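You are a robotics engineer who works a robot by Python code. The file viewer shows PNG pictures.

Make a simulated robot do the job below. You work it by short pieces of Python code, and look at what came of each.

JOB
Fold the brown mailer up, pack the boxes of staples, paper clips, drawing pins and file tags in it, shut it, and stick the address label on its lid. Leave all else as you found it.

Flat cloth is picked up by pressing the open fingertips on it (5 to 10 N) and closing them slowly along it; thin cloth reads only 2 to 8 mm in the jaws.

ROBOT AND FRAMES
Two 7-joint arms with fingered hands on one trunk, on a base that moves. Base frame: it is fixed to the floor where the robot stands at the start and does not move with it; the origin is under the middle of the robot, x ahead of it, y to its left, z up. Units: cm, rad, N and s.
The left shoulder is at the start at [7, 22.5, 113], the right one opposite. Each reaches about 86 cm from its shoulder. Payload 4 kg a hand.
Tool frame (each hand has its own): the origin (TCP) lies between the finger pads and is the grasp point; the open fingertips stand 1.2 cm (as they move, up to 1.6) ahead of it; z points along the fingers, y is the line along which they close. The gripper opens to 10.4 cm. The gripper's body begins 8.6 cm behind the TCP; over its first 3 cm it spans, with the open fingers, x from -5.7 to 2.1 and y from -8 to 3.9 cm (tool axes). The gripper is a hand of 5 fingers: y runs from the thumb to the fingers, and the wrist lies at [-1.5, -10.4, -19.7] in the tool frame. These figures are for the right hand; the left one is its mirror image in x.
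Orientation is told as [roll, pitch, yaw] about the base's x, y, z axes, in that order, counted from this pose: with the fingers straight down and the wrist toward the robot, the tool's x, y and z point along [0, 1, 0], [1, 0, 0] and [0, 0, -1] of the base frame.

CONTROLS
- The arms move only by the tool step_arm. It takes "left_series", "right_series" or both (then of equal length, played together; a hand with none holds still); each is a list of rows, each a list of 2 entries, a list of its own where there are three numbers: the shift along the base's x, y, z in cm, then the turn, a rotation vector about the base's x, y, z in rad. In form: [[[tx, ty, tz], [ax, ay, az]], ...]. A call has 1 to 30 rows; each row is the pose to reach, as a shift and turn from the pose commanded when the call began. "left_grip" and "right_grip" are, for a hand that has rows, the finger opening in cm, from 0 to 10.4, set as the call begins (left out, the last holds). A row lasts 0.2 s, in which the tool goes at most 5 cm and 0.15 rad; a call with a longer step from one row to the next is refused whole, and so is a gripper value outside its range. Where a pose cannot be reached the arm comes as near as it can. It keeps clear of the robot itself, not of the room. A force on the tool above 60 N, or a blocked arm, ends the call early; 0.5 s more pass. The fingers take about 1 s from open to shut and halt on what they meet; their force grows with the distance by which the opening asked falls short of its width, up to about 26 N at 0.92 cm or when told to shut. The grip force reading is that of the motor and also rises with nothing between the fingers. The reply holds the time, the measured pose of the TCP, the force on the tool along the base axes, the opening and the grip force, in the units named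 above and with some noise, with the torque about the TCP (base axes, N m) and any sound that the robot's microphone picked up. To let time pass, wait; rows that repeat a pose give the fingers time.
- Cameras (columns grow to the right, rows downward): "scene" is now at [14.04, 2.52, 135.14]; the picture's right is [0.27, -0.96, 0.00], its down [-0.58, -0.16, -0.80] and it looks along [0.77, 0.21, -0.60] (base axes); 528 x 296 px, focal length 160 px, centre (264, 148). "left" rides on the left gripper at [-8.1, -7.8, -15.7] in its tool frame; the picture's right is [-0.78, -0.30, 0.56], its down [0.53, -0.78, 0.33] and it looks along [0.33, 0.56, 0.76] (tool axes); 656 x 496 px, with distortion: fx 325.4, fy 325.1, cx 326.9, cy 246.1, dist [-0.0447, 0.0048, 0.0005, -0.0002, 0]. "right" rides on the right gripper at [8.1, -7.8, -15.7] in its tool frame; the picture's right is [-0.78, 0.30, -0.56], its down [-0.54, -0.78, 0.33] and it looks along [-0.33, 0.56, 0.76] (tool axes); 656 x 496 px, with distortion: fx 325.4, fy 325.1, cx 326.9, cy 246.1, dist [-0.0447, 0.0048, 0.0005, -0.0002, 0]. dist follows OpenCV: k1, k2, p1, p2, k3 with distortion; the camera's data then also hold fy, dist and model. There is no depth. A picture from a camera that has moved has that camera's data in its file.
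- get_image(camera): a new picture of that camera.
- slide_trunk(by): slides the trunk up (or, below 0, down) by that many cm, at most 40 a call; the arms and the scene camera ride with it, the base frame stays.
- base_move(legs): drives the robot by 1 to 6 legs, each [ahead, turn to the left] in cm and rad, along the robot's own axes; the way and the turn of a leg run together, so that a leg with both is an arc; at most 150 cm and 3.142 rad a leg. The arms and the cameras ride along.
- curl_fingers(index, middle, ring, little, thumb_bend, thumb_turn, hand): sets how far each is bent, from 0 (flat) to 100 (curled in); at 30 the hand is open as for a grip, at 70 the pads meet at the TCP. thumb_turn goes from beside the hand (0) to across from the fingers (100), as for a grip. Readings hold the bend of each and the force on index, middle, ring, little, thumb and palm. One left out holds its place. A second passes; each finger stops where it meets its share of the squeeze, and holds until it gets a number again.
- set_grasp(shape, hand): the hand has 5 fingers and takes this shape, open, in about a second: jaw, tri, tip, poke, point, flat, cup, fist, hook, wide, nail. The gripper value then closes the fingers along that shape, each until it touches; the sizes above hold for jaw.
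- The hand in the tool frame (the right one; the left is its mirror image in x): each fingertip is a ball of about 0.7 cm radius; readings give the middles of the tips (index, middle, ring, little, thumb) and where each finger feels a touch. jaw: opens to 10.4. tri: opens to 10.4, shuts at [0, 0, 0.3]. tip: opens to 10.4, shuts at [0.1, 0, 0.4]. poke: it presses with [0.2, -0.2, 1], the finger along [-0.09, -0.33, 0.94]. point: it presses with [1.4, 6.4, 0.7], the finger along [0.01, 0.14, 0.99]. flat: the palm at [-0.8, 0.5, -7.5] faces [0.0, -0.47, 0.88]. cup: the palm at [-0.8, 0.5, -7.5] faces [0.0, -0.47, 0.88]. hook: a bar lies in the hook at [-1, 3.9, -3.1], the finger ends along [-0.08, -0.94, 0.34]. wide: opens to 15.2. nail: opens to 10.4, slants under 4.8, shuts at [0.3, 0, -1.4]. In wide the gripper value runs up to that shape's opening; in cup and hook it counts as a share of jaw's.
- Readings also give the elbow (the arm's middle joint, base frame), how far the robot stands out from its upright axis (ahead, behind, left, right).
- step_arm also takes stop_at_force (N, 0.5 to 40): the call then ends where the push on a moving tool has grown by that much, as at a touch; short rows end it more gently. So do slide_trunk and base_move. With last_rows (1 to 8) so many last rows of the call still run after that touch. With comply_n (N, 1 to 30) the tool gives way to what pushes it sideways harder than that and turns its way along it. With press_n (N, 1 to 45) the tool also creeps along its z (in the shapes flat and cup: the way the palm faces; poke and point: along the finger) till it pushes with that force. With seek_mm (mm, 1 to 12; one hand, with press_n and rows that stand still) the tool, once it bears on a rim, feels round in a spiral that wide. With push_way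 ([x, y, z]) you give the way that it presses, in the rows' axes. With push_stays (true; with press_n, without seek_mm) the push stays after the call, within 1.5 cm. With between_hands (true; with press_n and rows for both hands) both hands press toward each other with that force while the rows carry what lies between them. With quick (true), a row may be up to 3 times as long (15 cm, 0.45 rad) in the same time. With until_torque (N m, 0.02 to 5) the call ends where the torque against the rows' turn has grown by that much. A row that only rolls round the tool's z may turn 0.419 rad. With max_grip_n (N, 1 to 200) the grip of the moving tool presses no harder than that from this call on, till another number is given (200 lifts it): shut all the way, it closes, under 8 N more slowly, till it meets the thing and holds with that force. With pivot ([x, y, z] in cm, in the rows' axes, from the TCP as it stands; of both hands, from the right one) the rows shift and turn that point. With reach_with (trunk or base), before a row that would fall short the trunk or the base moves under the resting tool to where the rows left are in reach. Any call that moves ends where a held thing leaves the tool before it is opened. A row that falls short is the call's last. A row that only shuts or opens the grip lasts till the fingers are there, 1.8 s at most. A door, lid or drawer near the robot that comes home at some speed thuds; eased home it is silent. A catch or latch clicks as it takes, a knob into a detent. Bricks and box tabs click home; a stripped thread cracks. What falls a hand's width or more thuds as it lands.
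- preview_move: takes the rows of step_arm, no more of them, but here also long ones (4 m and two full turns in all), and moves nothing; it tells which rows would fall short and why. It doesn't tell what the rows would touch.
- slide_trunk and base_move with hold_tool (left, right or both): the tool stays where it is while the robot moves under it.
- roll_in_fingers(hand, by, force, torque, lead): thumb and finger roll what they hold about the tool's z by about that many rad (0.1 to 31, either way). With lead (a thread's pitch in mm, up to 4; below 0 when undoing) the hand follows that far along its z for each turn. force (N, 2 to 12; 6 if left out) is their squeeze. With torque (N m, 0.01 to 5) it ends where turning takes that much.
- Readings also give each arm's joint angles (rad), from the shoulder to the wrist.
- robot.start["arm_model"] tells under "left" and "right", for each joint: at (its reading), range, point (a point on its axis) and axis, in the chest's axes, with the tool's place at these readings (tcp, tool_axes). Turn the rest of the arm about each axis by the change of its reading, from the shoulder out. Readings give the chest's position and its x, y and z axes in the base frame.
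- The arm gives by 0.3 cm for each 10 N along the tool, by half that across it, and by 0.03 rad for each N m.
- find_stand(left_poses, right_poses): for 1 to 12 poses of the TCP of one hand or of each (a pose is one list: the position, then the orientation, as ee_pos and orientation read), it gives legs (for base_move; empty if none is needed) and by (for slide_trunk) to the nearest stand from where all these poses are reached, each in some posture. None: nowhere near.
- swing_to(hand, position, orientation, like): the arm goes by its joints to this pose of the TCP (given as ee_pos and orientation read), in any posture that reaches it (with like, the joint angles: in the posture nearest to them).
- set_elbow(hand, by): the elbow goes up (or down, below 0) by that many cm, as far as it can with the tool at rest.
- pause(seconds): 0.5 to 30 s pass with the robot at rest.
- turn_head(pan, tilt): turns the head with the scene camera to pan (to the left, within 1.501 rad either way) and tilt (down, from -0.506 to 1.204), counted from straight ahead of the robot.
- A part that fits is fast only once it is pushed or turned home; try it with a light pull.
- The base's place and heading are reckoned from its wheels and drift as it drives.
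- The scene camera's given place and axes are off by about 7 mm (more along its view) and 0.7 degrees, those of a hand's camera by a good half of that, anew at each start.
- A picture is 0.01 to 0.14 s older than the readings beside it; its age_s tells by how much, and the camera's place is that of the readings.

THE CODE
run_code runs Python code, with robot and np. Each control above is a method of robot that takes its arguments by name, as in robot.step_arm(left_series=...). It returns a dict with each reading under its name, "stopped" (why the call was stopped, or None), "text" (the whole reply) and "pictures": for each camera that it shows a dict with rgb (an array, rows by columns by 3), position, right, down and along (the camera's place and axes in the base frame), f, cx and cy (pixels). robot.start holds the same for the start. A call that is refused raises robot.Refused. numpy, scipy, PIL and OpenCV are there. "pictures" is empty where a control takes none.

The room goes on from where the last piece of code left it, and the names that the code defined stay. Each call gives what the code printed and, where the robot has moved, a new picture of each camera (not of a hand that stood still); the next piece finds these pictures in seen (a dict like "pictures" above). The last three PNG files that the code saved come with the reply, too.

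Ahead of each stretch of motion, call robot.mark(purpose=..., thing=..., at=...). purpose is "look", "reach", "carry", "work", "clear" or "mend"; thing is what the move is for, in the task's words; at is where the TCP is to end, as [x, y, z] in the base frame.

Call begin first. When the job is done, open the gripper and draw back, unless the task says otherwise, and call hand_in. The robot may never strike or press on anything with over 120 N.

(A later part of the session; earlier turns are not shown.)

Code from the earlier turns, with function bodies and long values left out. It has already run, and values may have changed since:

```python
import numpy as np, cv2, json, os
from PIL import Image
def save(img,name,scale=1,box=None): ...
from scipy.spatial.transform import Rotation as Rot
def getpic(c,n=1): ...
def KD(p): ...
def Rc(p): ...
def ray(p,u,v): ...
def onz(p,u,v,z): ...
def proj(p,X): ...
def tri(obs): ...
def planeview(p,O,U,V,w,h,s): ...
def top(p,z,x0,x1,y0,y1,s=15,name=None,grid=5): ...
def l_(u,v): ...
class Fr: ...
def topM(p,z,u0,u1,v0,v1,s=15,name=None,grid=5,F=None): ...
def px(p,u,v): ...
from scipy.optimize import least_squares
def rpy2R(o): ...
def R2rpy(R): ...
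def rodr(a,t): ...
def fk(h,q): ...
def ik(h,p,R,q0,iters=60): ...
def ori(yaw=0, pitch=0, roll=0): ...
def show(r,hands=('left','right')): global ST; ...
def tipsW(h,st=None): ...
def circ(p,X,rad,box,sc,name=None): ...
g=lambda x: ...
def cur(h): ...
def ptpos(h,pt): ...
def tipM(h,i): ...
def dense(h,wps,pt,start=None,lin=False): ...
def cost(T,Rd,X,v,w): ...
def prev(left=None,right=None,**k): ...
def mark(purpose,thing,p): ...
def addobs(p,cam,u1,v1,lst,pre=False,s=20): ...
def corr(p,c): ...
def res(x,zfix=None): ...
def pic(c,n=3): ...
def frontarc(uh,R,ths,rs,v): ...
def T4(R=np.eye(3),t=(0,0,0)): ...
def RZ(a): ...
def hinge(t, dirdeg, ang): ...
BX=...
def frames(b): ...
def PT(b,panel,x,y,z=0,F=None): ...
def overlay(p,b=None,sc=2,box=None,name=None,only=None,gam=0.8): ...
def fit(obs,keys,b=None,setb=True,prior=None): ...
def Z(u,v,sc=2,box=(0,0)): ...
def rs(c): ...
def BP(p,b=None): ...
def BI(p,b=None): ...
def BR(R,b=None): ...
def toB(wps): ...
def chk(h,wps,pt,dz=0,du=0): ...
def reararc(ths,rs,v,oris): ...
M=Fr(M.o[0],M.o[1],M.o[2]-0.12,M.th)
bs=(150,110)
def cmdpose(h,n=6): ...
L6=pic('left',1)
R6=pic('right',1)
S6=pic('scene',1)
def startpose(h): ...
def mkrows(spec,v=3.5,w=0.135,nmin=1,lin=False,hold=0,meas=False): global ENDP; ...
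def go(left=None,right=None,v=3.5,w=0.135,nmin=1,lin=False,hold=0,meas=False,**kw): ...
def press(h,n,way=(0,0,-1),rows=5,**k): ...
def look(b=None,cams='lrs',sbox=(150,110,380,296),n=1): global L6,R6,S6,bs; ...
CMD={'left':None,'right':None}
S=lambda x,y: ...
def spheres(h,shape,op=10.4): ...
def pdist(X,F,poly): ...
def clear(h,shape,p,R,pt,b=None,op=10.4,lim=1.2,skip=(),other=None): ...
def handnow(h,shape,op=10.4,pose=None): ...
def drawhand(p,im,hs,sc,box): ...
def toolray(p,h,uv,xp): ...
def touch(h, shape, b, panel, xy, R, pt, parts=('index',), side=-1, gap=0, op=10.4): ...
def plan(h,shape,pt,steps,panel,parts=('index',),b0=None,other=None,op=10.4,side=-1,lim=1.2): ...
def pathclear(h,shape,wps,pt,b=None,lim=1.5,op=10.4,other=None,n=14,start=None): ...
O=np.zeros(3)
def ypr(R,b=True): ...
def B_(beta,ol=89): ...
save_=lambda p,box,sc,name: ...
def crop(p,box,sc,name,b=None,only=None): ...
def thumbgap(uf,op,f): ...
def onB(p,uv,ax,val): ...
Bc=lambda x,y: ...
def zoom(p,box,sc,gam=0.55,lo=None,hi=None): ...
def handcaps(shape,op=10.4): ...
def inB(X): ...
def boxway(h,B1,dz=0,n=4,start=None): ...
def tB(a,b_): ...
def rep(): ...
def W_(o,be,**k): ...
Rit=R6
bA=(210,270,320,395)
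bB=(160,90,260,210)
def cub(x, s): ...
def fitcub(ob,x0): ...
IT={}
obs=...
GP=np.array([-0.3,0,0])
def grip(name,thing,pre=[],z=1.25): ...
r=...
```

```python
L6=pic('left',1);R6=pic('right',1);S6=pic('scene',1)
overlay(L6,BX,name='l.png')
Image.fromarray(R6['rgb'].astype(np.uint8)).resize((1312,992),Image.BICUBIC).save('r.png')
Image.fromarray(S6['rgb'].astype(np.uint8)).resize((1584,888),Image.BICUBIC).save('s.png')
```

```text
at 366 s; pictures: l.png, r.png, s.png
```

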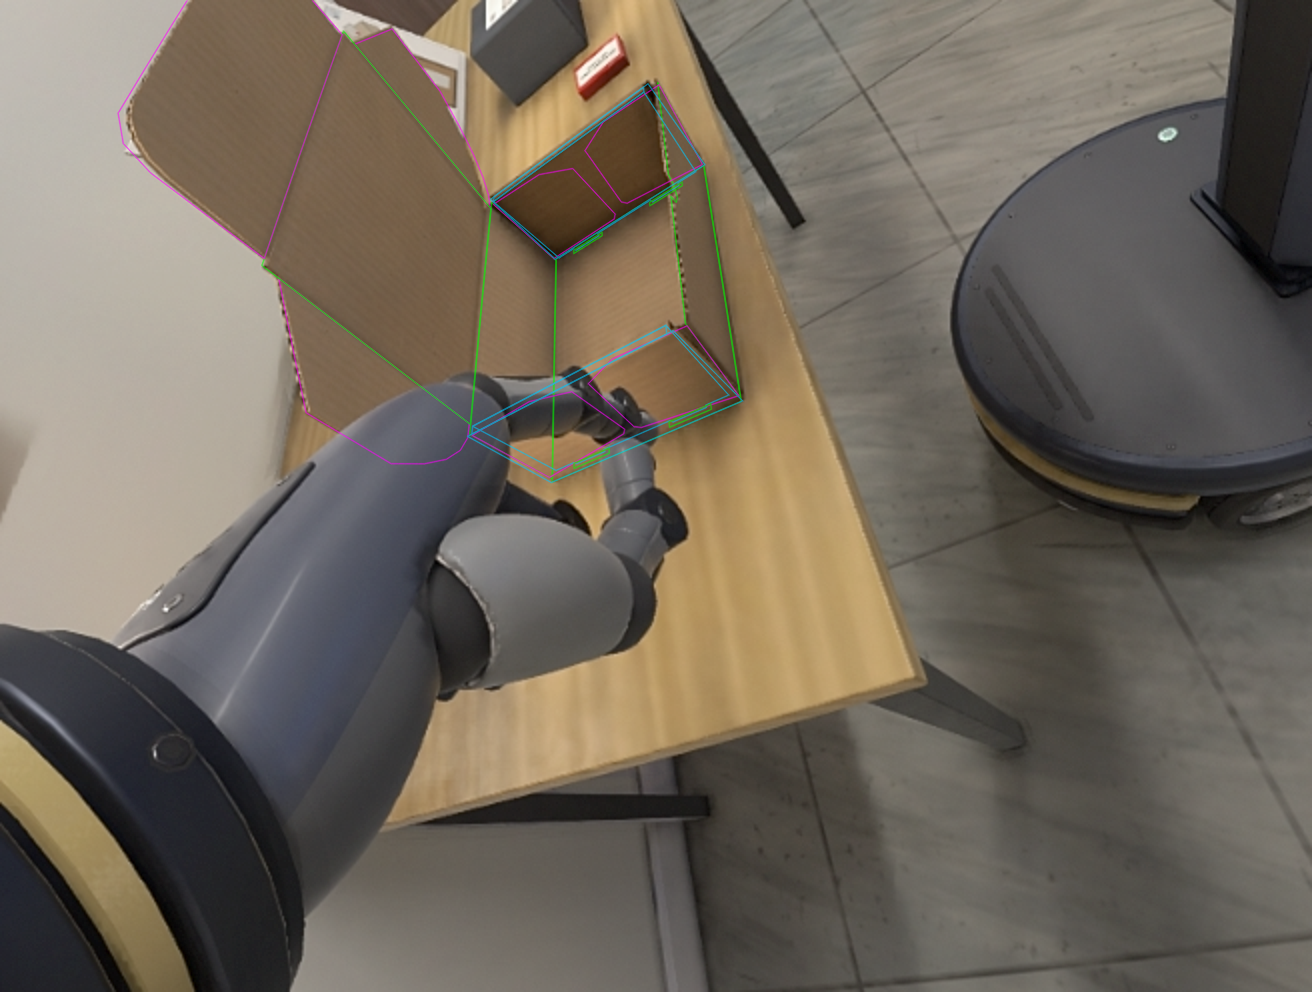

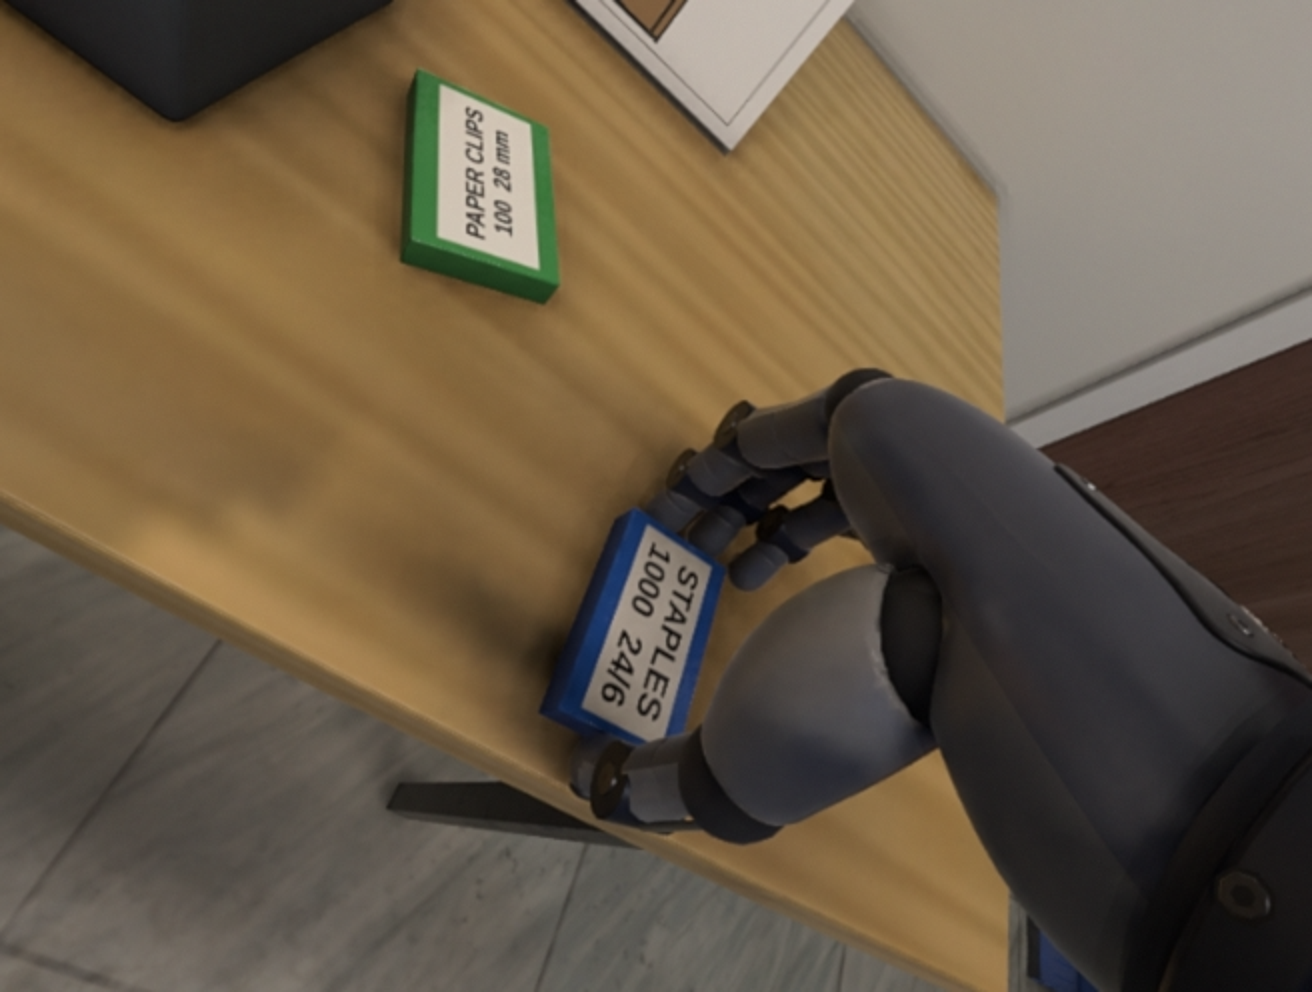

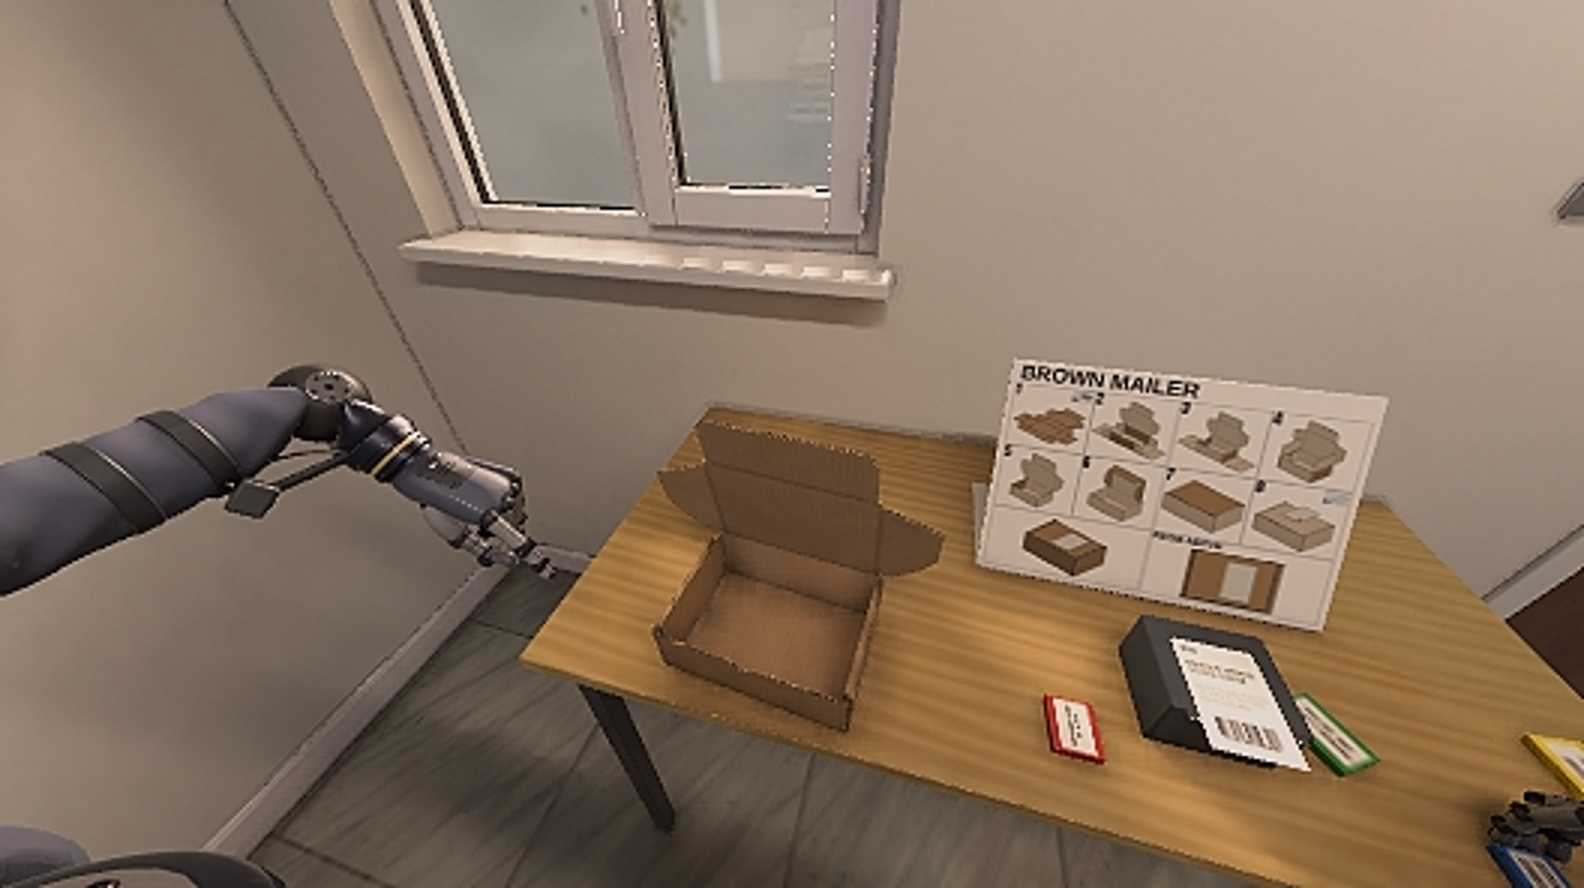

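```python
for v in (6.6,1.6,-3.7,-5.5):
  for pit in (1,-5):
    for z in (1.4,5,9):
        print(v,pit,z,clear('right','jaw',BP([-0.7,v,z]),BR(ori(0,pit,0)),GP,op=8.2,lim=1.8,skip=('base','table')))
Rp=BR(ori(0,1,0))
wr=[([-8.6,-72,6],ori(2,1,0)),([-5,-63,14.0],ori(1,1,0)),([-4,-40,14.5],ori(-2,1,0)),(BP([-1.5,-12,13.5]),Rp),(BP([-1.0,4.5,11]),Rp),(BP([-0.7,6.6,6]),Rp),(BP([-0.7,6.6,2.2]),Rp)]
chk('right',wr,GP);pathclear('right','jaw',wr,GP,op=6.2,lim=2.5);prev(right=(wr,GP),v=4.5)
```

```text
6.6 1 1.4 {'ttip/table': 0.3, 'ftip/table': 0.4, 'thumb/f': 1.0, 'ttip/f': 1.1}
6.6 1 5 {'ttip/f': 1.5, 'thumb/f': 1.6}
6.6 1 9 {'ftip/lid': 1.6, 'fing/lid': 1.6}
6.6 -5 1.4 {'ftip/table': -0.1, 'ttip/table': 0.8, 'ttip/f': 1.3, 'thumb/f': 1.5}
6.6 -5 5 {'ttip/f': 1.7}
6.6 -5 9 {'ftip/lid': 1.3, 'fing/lid': 1.3}
1.6 1 1.4 {'ttip/table': 0.3, 'ftip/table': 0.4, 'thumb/f': 1.0, 'ttip/f': 1.1}
1.6 1 5 {'ttip/f': 1.5, 'thumb/f': 1.6}
1.6 1 9 {'ftip/lid': 1.6, 'fing/lid': 1.6}
1.6 -5 1.4 {'ftip/table': -0.1, 'ttip/table': 0.8, 'ttip/f': 1.3, 'thumb/f': 1.5}
1.6 -5 5 {'ttip/f': 1.7}
1.6 -5 9 {'ftip/lid': 1.3, 'fing/lid': 1.3}
-3.7 1 1.4 {'ttip/table': 0.3, 'ftip/table': 0.4, 'thumb/f': 1.0, 'ttip/f': 1.1}
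-3.7 1 5 {'ttip/f': 1.5, 'thumb/f': 1.6}
-3.7 1 9 {'ftip/lid': 1.6, 'fing/lid': 1.6}
-3.7 -5 1.4 {'ftip/table': -0.1, 'ttip/table': 0.8, 'ttip/f': 1.3, 'thumb/f': 1.5}
-3.7 -5 5 {'ttip/f': 1.7}
-3.7 -5 9 {'ftip/lid': 1.3, 'fing/lid': 1.3}
-5.5 1 1.4 {'fing/sr': 0.1, 'fing/ir': 0.1, 'ftip/ir': 0.2, 'ttip/table': 0.3, 'ftip/table': 0.4, 'fing/err': 0.5, 'ftip/sr': 0.5, 'ftip/err': 0.6, 'fing/orr': 0.7, 'ftip/orr': 0.8, 'thumb/f': 1.0, 'ttip/f': 1.1, 'palm/sr': 1.2, 'palm/ir': 1.2, 'palm/orr': 1.6}
-5.5 1 5 {'ftip/ir': 0.4, 'ftip/sr': 0.5, 'ftip/err': 0.8, 'ftip/orr': 1.0, 'ttip/f': 1.5, 'thumb/f': 1.6}
-5.5 1 9 {'ftip/lid': 1.6, 'fing/lid': 1.6}
-5.5 -5 1.4 {'ftip/table': -0.1, 'fing/sr': 0.1, 'fing/ir': 0.1, 'ftip/ir': 0.2, 'fing/err': 0.5, 'ftip/err': 0.6, 'fing/orr': 0.7, 'ftip/orr': 0.8, 'ttip/table': 0.8, 'ftip/sr': 0.9, 'palm/sr': 1.1, 'palm/ir': 1.1, 'ttip/f': 1.3, 'thumb/f': 1.5, 'palm/orr': 1.5}
-5.5 -5 5 {'ftip/sr': 0.4, 'ftip/ir': 0.4, 'ftip/err': 0.8, 'ftip/orr': 1.0, 'fing/sr': 1.5, 'fing/ir': 1.5, 'ttip/f': 1.7}
-5.5 -5 9 {'ftip/lid': 1.3, 'fing/lid': 1.3, 'ftip/dr': 1.7, 'fing/dr': 1.7}
['d44 m0.75', 'd38 m0.51', 'd29 m0.17', 'd36 m0.43', 'd51 m0.12', 'd53 m0.06', 'd54 m0.07']
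clearance {'ftip/dr': (1.7, 0.67), 'fing/dr': (1.7, 0.67), 'ftip/lid': (2.0, 0.89), 'fing/lid': (2.0, 0.89), 'ttip/f': (1.6, 1.0), 'thumb/f': (1.5, 1.0), 'ftip/erl': (2.0, 1.0), 'ftip/sl': (2.3, 0.96), 'ftip/il': (2.2, 1.0), 'ttip/base': (0.9, 1.0), 'ftip/base': (1.0, 1.0), 'ftip/table': (1.1, 1.0), 'ttip/table': (1.1, 1.0), 'fing/erl': (1.9, 1.0), 'fing/sl': (2.1, 1.0), 'thumb/sl': (2.1, 1.0), 'fing/il': (2.1, 1.0), 'thumb/il': (2.1, 1.0), 'thumb/efl': (2.4, 1.0), 'ttip/il': (2.5, 1.0)}
22 rows: every row is in reach
right fingertips at the last pose, as now bent (base frame): [[51.7, 40.3, 77.9], [52.1, 38.6, 77.9], [52.1, 37.0, 78.3], [54.8, 36.0, 80.3], [44.4, 37.7, 77.9]]
at 366 s; pictures: scene
```

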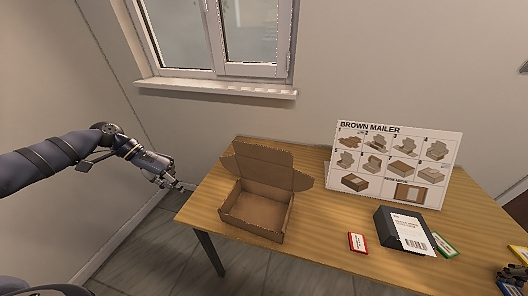

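```python
r=robot.get_image(camera='right')
print({k:v for k,v in r.items() if k not in('pictures',)})
```

```text
{'stopped': None, 'text': 'taken', 'taken': ''}
at 366 s; pictures: none, as the robot has not moved
```

```python
Rp=BR(ori(0,1,0))
wr=[([-9.0,-72.6,4.5],ori(2,1,0)),([-5.5,-64,14.0],ori(1,1,0)),([-4,-40,14.5],ori(-2,1,0)),(BP([-2.2,-13,13.5]),Rp),(BP([-1.2,4.5,11.3]),Rp),(BP([-0.7,6.4,6]),Rp),(BP([-0.7,6.4,2.3]),Rp)]
mark('carry','box of staples',BP([-0.7,6.1,1.5]))
r=go(right=(wr,GP),v=4.3,meas=True)
look(cams='lr')
```

```text
t 371.2 stopped: None
  left M [-10.76  28.16  14.65] F [0.5 0.5 0. ] w 9.62 ff [0.0, 0.1, 0.0, 0.0, 0.0, 0.0]
  right M [-3.47  5.28  2.06] F [ 0.6  0.4 -0.8] w 5.83 ff [5.8, 4.1, 0.0, 0.0, 10.0, 0.0]
  > right joints allow a turn about the tool's z of: [0.0, -2.443]
at 371 s; pictures: scene, right, l.png, r.png
```

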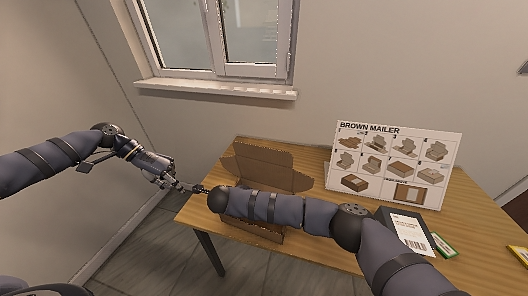

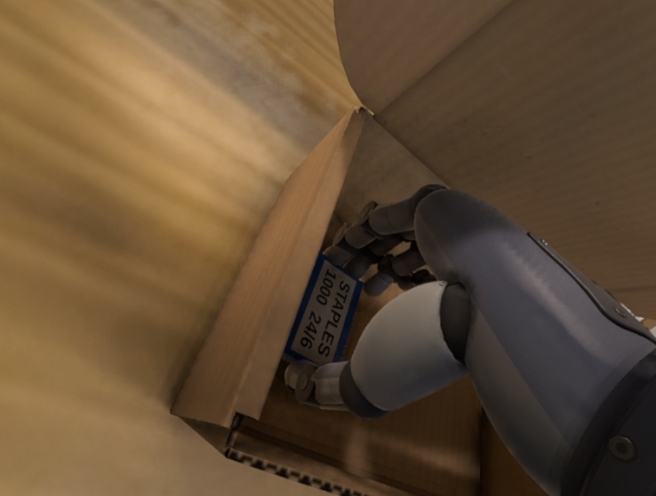

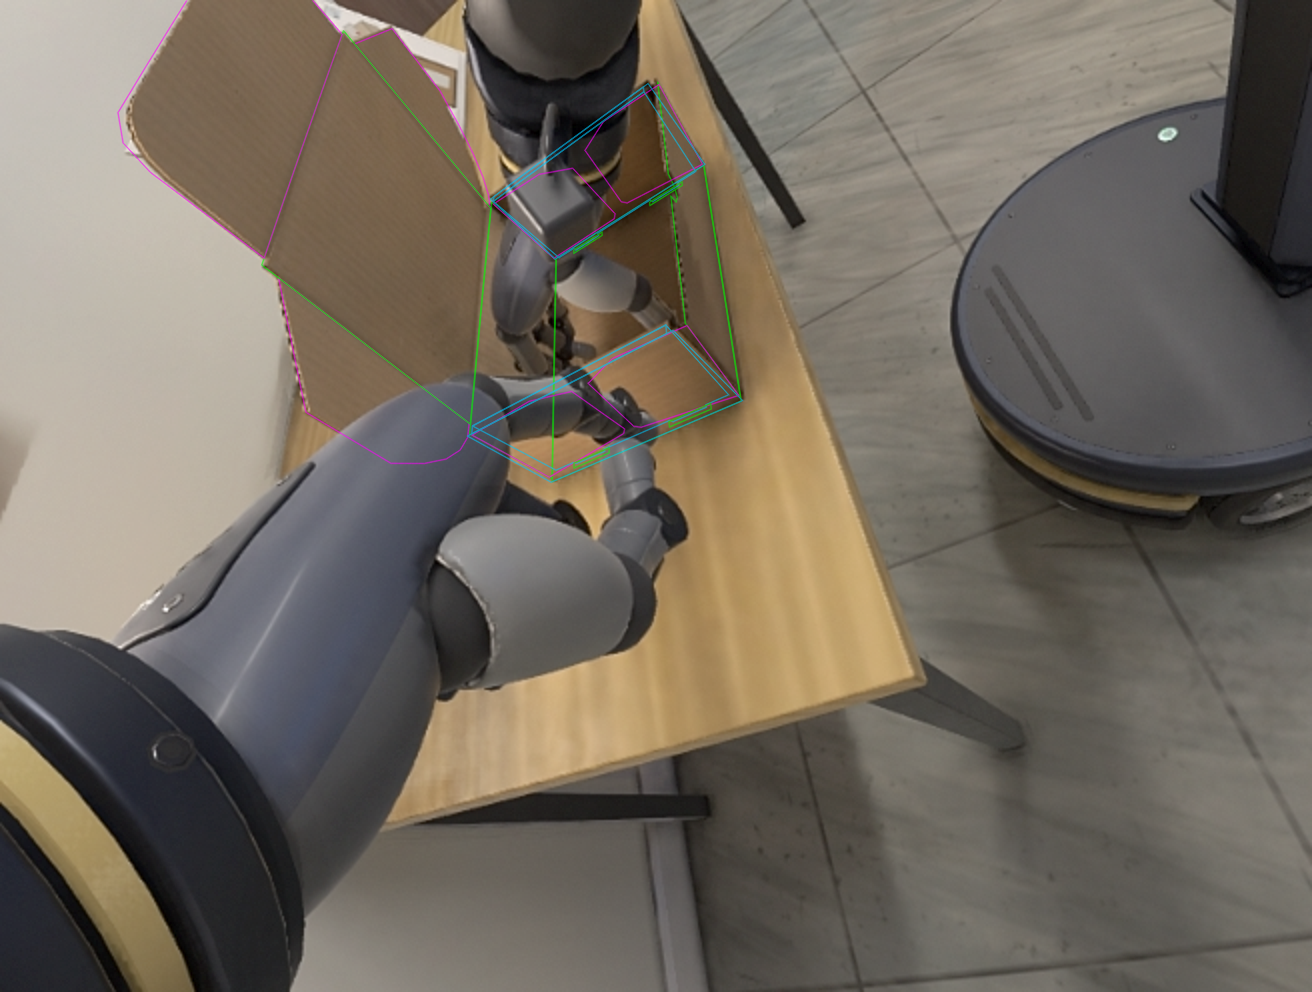

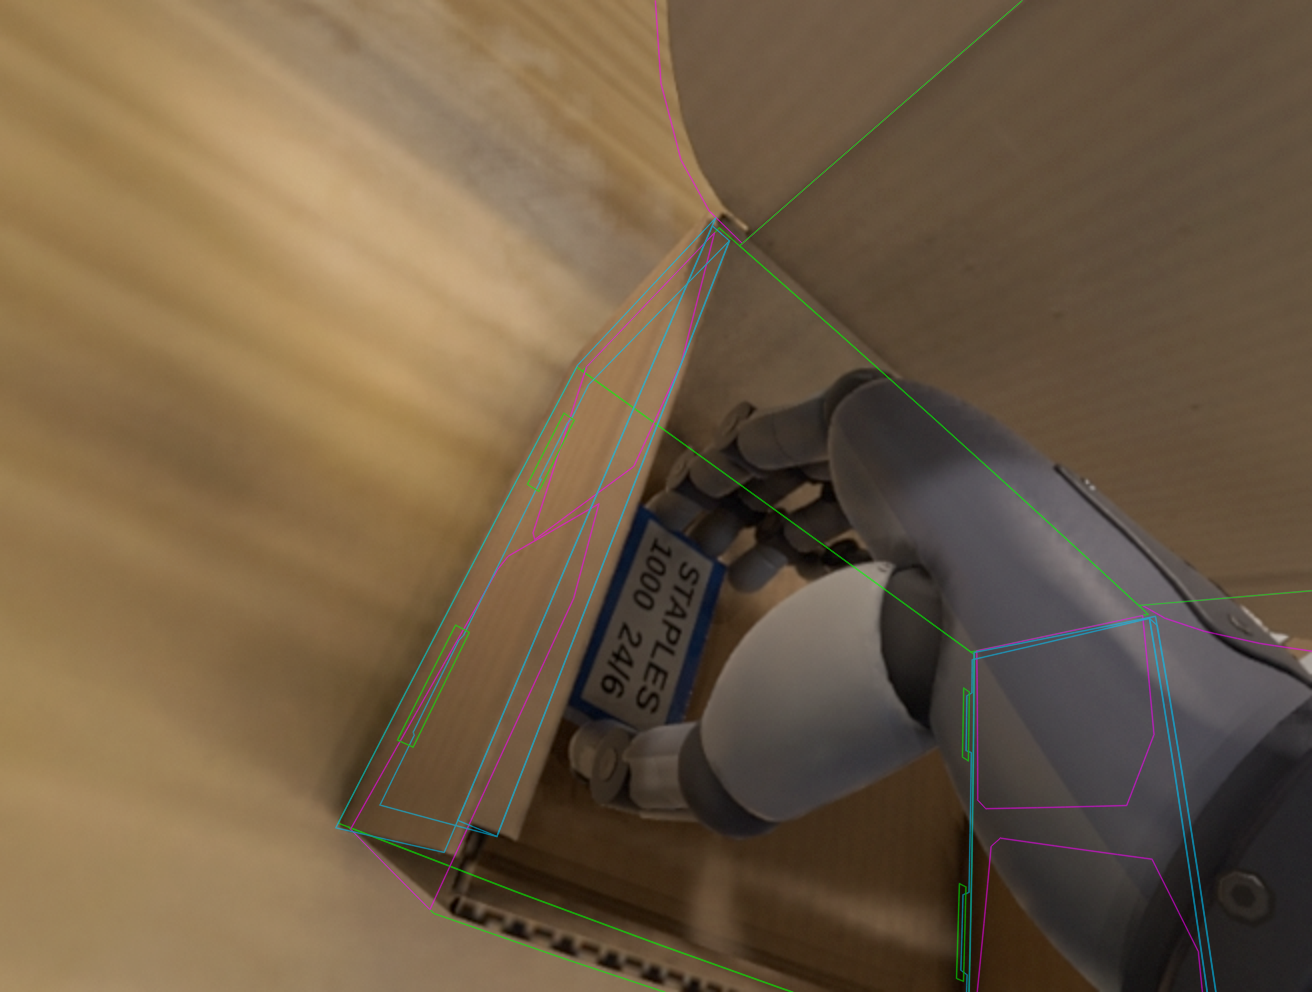

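```python
def setdown(thing,dz,op):
    p,R=cur('right')
    mark('carry',thing,p-[0,0,dz])
    r=go(right=([(p-[0,0,dz+0.15],R)],O),nmin=2,meas=True,stop_at_force=3)
    p,R=cur('right');print('BI',BI(p).round(2))
    mark('clear',thing,p+[0,0,10])
    r=show(robot.step_arm(right_series=[[[0,0,0],[0,0,0]]],right_grip=op));CMD['right']=None
    return r
print(O)
r=setdown('box of staples',0.6,7.9)
print(ST['right_fingertips'])
```

```text
[0. 0. 0.]
t 371.9 stopped: None
  left M [-10.76  28.17  14.65] F [-0.7  1.2  0.6] w 9.62 ff [0.0, 0.0, 0.1, 0.0, 0.0, 0.0]
  right M [-3.48  5.39  1.59] F [-0.8 -1.1  0.1] w 5.82 ff [6.3, 4.6, 0.0, 0.1, 10.7, 0.0]
  > right joints allow a turn about the tool's z of: [0.0, -2.443]
BI [-0.61  6.78  1.59]
t 373.4 stopped: None
  left M [-10.76  28.17  14.65] F [-0.3 -0.1  0.1] w 9.62 ff [0.0, 0.0, 0.0, 0.1, 0.0, 0.0]
  right M [-3.5   5.37  1.57] F [-0.  -0.4 -0.4] w 8.13 ff [0.0, 0.1, 0.1, 0.0, 0.0, 0.1]
  > right joints allow a turn about the tool's z of: [0.0, -2.443]
[[0.52, 4.61, 0.41], [-1.15, 4.54, 0.55], [-2.67, 4.69, 0.05], [-4.34, 4.87, -1.5], [0.03, -4.83, 0.29]]
at 373 s; pictures: scene, right
```

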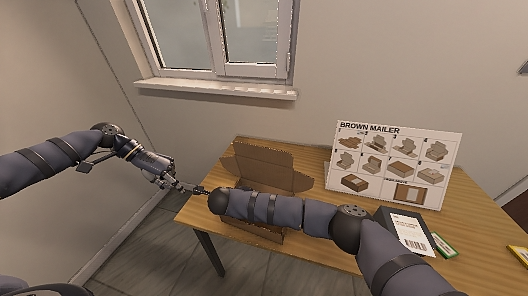

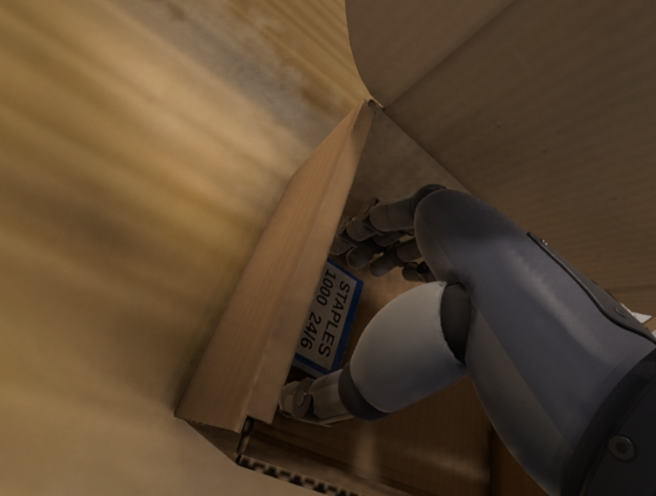

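```python
x=IT['clips'];Rc_=ori(x[2],1,0)
wr=[(BP([-0.7,6.4,6]),Rp),(BP([-1.3,4.8,11.3]),Rp),(BP([-2.5,-13,13.5]),Rp),([-3.5,-40,14.5],ori(8,1,0)),([-0.3,-60,13.5],ori(26,1,0)),([x[0]-0.1,x[1]-0.1,9.5],Rc_)]
chk('right',wr,GP);pathclear('right','jaw',wr,GP,op=8.1,lim=1.5)
mark('reach','box of paper clips',[x[0],x[1],1.25])
r=go(right=(wr,GP),v=4.4)
R7=pic('right',2);Image.fromarray(R7['rgb'].astype(np.uint8)).resize((1312,992),Image.BICUBIC).save('r.png')
```

```text
['d53 m0.07', 'd51 m0.11', 'd35 m0.40', 'd30 m0.20', 'd44 m0.74', 'd47 m0.89']
clearance {'ttip/f': (1.5, 0.04), 'thumb/f': (1.5, 0.04)}
t 377.9 stopped: None
  left M [-10.77  28.15  14.67] F [-0.1  0.8  0.4] w 9.62 ff [0.0, 0.0, 0.0, 0.0, 0.1, 0.1]
  right M [  1.07 -61.6    9.52] F [-0.4 -0.1  0.4] w 8.14 ff [0.1, 0.1, 0.0, 0.0, 0.0, 0.1]
  > right joints allow a turn about the tool's z of: [3.142, -2.443]
at 378 s; pictures: scene, right, r.png
```

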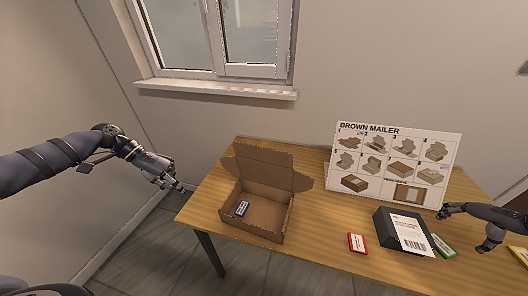

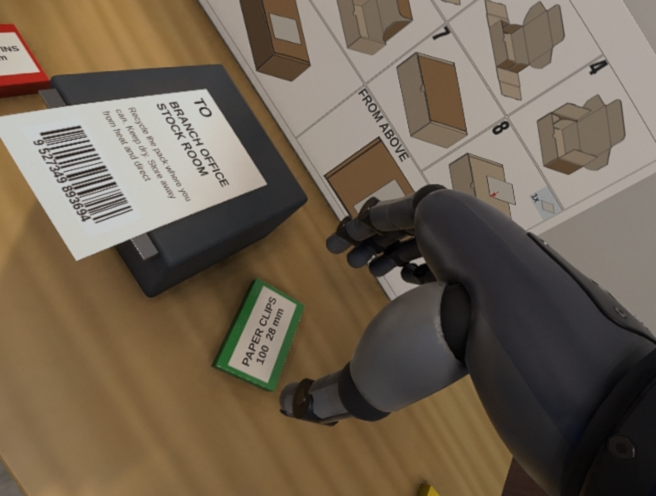

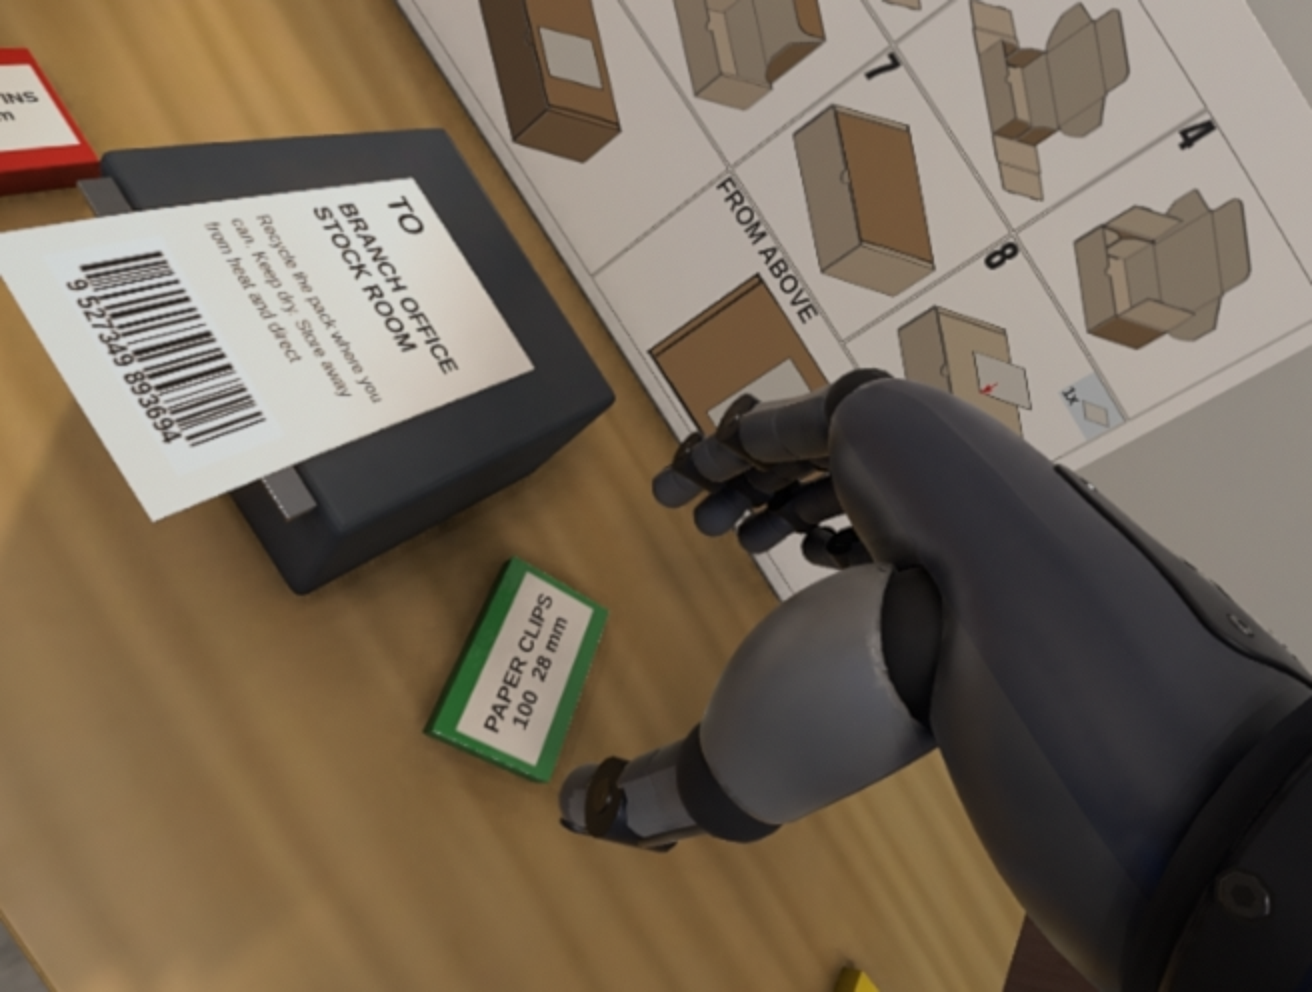

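```python
RL1=R7
h=lambda x,y:np.array([(x+0.5)/2-0.5,(y+0.5)/2-0.5])
x=fitcub([(R7,(1,1,1),h(518,558)),(R7,(1,-1,1),h(608,611)),(R7,(-1,-1,1),h(547,782)),(R7,(-1,1,0),h(426,734)),(R7,(-1,1,1),h(436,731))],IT['clips'])
for c in [(1,1,1),(1,-1,1),(-1,-1,1),(-1,1,0),(-1,1,1)]: print(c,(proj(R7,M.w(cub(IT['clips'],c)))[0]+0.5)*2)
zt=M.w([0,0,0])[2]
for n,q,z in [('disp near bottom',(302,595),0),('disp far bottom',(535,470),0),('top far right',(615,398),8),('top near right',(338,530),8),('top far left',(443,130),8),('top near left',(103,155),8)]:
    print(n,M.m(onz(R7,*h(*q),zt+z)).round(2))
```

```text
[  1.24 -61.88  29.65   7.11   4.52   1.16] res [0.1 0.2 0.2 0.2 0.3]
(1, 1, 1) [512.449 555.891]
(1, -1, 1) [608.098 611.205]
(-1, -1, 1) [546.33  783.402]
(-1, 1, 0) [420.151 733.057]
(-1, 1, 1) [429.253 731.038]
disp near bottom [ -3.89 -55.27   0.  ]
disp far bottom [  6.95 -55.19   0.  ]
top far right [  6.   -55.32   8.  ]
top near right [ -4.24 -55.32   8.  ]
top far left [  5.99 -44.09   8.  ]
top near left [ -4.29 -44.14   8.  ]
at 378 s; pictures: none, as the robot has not moved
```

```python
IT['clips']=x
def dispclear(h,shape,p,R,pt,op=10.4):
    N,P,Rr=spheres(h,shape,op);X=(P-np.array(pt))@R.T+p
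    lo=np.array([-4.3,-55.3,0]);hi=np.array([6.9,-44.0,8.2])
    d=np.linalg.norm(np.maximum(np.maximum(lo-X,X-hi),0),axis=1)-Rr
    return {n:round(float(d[N==n].min()),1) for n in set(N) if d[N==n].min()<3}
for gp in (-0.3,0.2,0.5):
    print(gp,dispclear('right','jaw',np.array([x[0],x[1],1.25]),ori(x[2],1,0),(gp,0,0),9.2))
```

```text
-0.3 {np.str_('ftip'): 2.3, np.str_('fing'): 2.3}
0.2 {np.str_('ftip'): 2.7, np.str_('fing'): 2.7}
0.5 {}
at 378 s; pictures: none, as the robot has not moved
```

```python
r=grip('clips','box of paper clips')
if not r['stopped']:
    r=show(robot.step_arm(right_series=[[[0,0,0],[0,0,0]]],right_grip=0,max_grip_n=12))
    print(ST['right_fingertips'],ST.get('right_touch'))
R8=pic('right',2)
```

```text
t 379.1 stopped: None
  left M [-10.75  28.14  14.66] F [ 0.4 -0.1  0.8] w 9.62 ff [0.1, 0.1, 0.0, 0.0, 0.0, 0.0]
  right M [  1.05 -61.73   1.27] F [-0.2  0.5 -0.8] w 9.7 ff [0.0, 0.1, 0.0, 0.1, 0.0, 0.1]
  > right joints allow a turn about the tool's z of: [0.0, -2.443]
tips z [0.98, 0.92, 1.36, 3.06, 0.86]
t 381.4 stopped: None
  left M [-10.77  28.14  14.67] F [0.6 0.1 0.1] w 9.62 ff [0.0, 0.0, 0.0, 0.1, 0.0, 0.0]
  right M [  1.   -61.68   1.29] F [ 0.3 -1.   1.6] w 6.89 ff [2.8, 1.4, 2.2, 0.0, 7.2, 0.0]
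  > right joints allow a turn about the tool's z of: [0.0, -2.443]
[[0.59, 2.77, 0.4], [-1.07, 2.84, 0.38], [-2.72, 2.61, 0.11], [-4.3, 2.49, -1.25], [-0.04, -5.55, 0.31]] [[0.55, 2.18, 0.43], [-1.03, 2.15, 0.36], [-2.45, 2.34, 0.18], None, [0.18, -5.03, 0.13]]
at 381 s; pictures: scene, right
```

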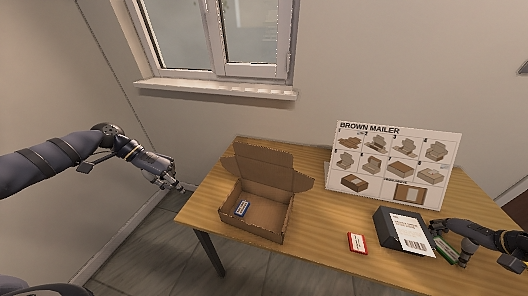

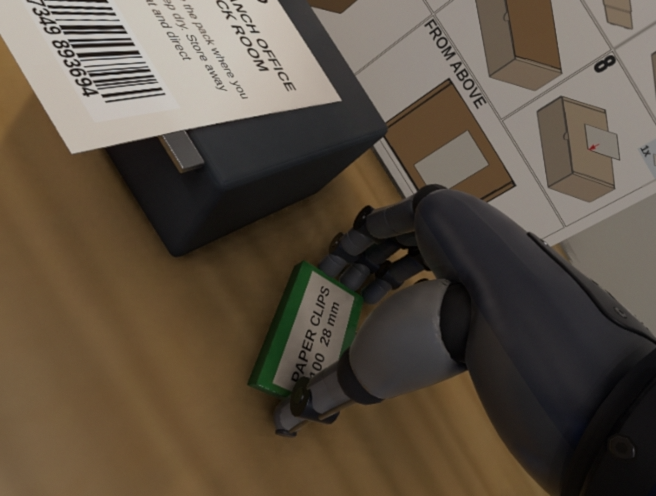

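```python
RL2=R8
x=IT['clips'];p,R=cur('right');c=p+R@GP
wr=[(c+[0,-0.3,4.5],Rc_),([0.0,-61,12.3],ori(26,1,0)),([-2.5,-48,14.5],ori(12,1,0)),([-4,-30,14.3],ori(0,1,0)),(BP([-1.8,-11,13.3]),Rp),(BP([-0.6,0.3,11.0]),Rp),(BP([-0.1,1.5,6]),Rp),(BP([-0.1,1.5,2.2]),Rp)]
chk('right',wr,GP);pathclear('right','jaw',wr,GP,op=7,lim=1.8)
mark('carry','box of paper clips',BP([-0.1,1.5,1.5]))
r=go(right=(wr,GP),v=4.3,meas=True)
print(ST['right_fingertips'],ST.get('right_touch'))
```

```text
['d48 m0.94', 'd45 m0.78', 'd33 m0.34', 'd30 m0.20', 'd37 m0.43', 'd47 m0.24', 'd49 m0.21', 'd50 m0.22']
clearance {'ftip/dr': (1.4, 0.63), 'fing/dr': (1.4, 0.63), 'ftip/lid': (1.4, 0.89), 'fing/lid': (1.4, 0.89), 'ttip/base': (0.9, 1.0), 'ftip/base': (1.0, 1.0), 'ttip/table': (1.1, 1.0), 'ftip/table': (1.2, 1.0)}
t 386.0 stopped: None
  left M [-10.74  28.15  14.65] F [-0.  -0.3  0.3] w 9.62 ff [0.1, 0.0, 0.0, 0.1, 0.0, 0.0]
  right M [-3.53  0.24  2.08] F [-0.9 -0.3  0.1] w 6.68 ff [6.0, 3.5, 1.3, 0.1, 10.0, 0.1]
  > right joints allow a turn about the tool's z of: [0.349, -2.793]
[[0.59, 2.77, 0.4], [-1.17, 2.96, 0.37], [-2.79, 2.53, 0.03], [-4.3, 2.49, -1.25], [0.03, -5.36, 0.29]] [[0.62, 2.39, 0.3], [-1.22, 2.4, 0.39], [-2.35, 2.38, 0.38], None, [-0.04, -4.81, 0.18]]
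at 386 s; pictures: scene, right
```

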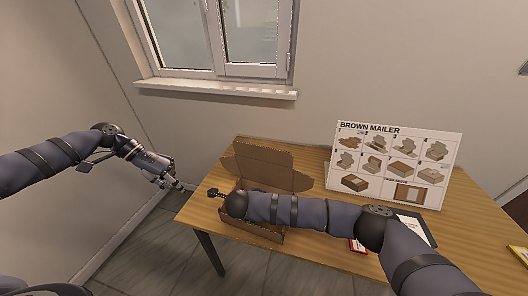

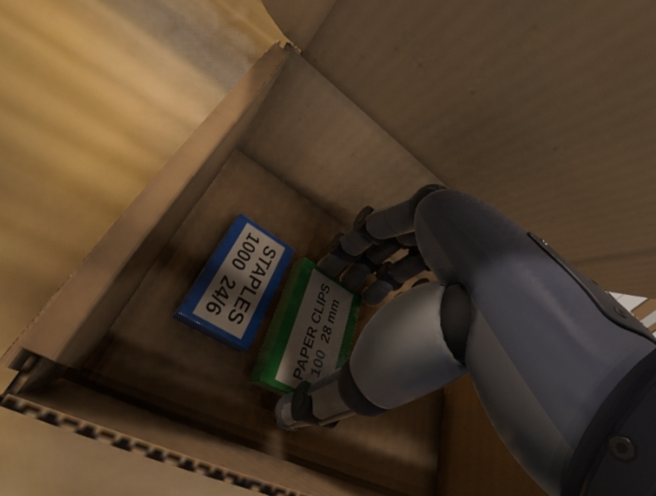

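```python
r=setdown('box of paper clips',0.6,9.0)
print(ST['right_fingertips'])
S7=pic('scene',2)
for q in [(-8.8,-33.2),(-8.8,-37.8),(-2.6,-37.8),(-2.6,-33.2)]: print(proj(RL1,M.w([*q,1.3]))[0]*2)
for n,q in [('a',(28,48)),('b',(100,160))]: print(n,M.m(onz(RL1,*h(*q),zt+1.3)).round(2))
```

```text
t 387.1 stopped: stopped in row 2 (right hand): the force on the tool changed by as much as was asked; the commanded pose now lies on the row's line, as far along as the tool got
  left M [-10.75  28.13  14.65] F [0.3 1.  0.5] w 9.62 ff [0.1, 0.0, 0.0, 0.0, 0.0, 0.1]
  right M [-3.46  0.27  1.84] F [ 0.5 -0.2  1. ] w 6.86 ff [6.6, 3.5, 3.7, 0.0, 9.6, 0.1]
  > right joints allow a turn about the tool's z of: [0.349, -2.793]
  > stopped in row 2 (right hand): the force on the tool changed by as much as was asked; the commanded pose now lies on the row's line, as far along as the tool got
BI [-0.07  1.69  1.84]
t 388.6 stopped: None
  left M [-10.74  28.15  14.64] F [ 1.3 -0.4  0.2] w 9.62 ff [0.0, 0.0, 0.0, 0.0, 0.0, 0.0]
  right M [-3.45  0.28  1.79] F [ 0.   0.1 -0.9] w 9.17 ff [0.0, 0.1, 0.0, 0.0, 0.2, 0.1]
  > right joints allow a turn about the tool's z of: [0.349, -2.793]
[[0.6, 5.21, 0.4], [-1.14, 5.19, 0.39], [-2.79, 5.23, 0.03], [-4.32, 5.2, -1.66], [-0.1, -5.72, 0.33]]
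[-239.629   34.883]
[-165.424  162.058]
[ 81.223 143.27 ]
[17.995 37.988]
a [ -2.49 -33.62   1.3 ]
b [ -2.36 -38.53   1.3 ]
at 389 s; pictures: scene, right
```

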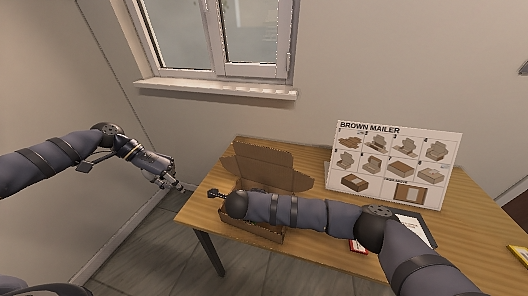

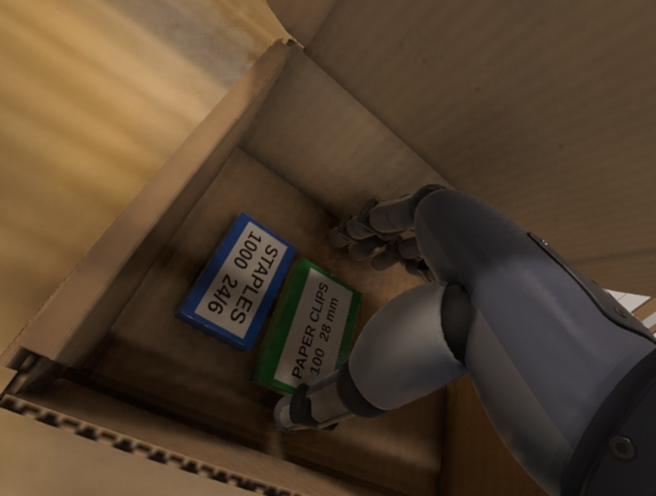

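```python
Rq=ori(0,1,0)
wr=[(BP([-0.45,1.4,6]),Rp),(BP([-1.8,0.3,11.3]),Rp),(BP([-2.9,-12,12.3]),Rp),([-5.7,-29,10.5],ori(-2,1,0)),([-5.6,-35.8,7.0],Rq)]
chk('right',wr,GP);pathclear('right','jaw',wr,GP,op=9.3,lim=1.5)
print(dispclear('right','jaw',np.array([-5.6,-36,1.25]),Rq,GP,9),dispclear('right','jaw',np.array([-5.6,-35.8,7]),Rq,GP,9))
mark('reach','box of drawing pins',[-5.6,-35.7,1.25])
r=go(right=(wr,GP),v=4.3)
R7=pic('right',2);Image.fromarray(R7['rgb'].astype(np.uint8)).resize((1312,992),Image.BICUBIC).save('r.png')
```

```text
['d49 m0.22', 'd47 m0.23', 'd36 m0.42', 'd29 m0.17', 'd28 m0.17']
clearance {'ttip/f': (1.2, 0.15)}
{np.str_('ftip'): 3.0, np.str_('fing'): 2.8} {}
t 391.5 stopped: None
  left M [-10.74  28.15  14.65] F [ 0.4  0.5 -0.5] w 9.62 ff [0.1, 0.0, 0.0, 0.0, 0.1, 0.0]
  right M [ -5.79 -35.45   6.99] F [-0.5 -0.7 -0.6] w 8.98 ff [0.0, 0.0, 0.0, 0.0, 0.0, 0.0]
  > right joints allow a turn about the tool's z of: [1.571, -4.189]
at 391 s; pictures: scene, right, r.png
```

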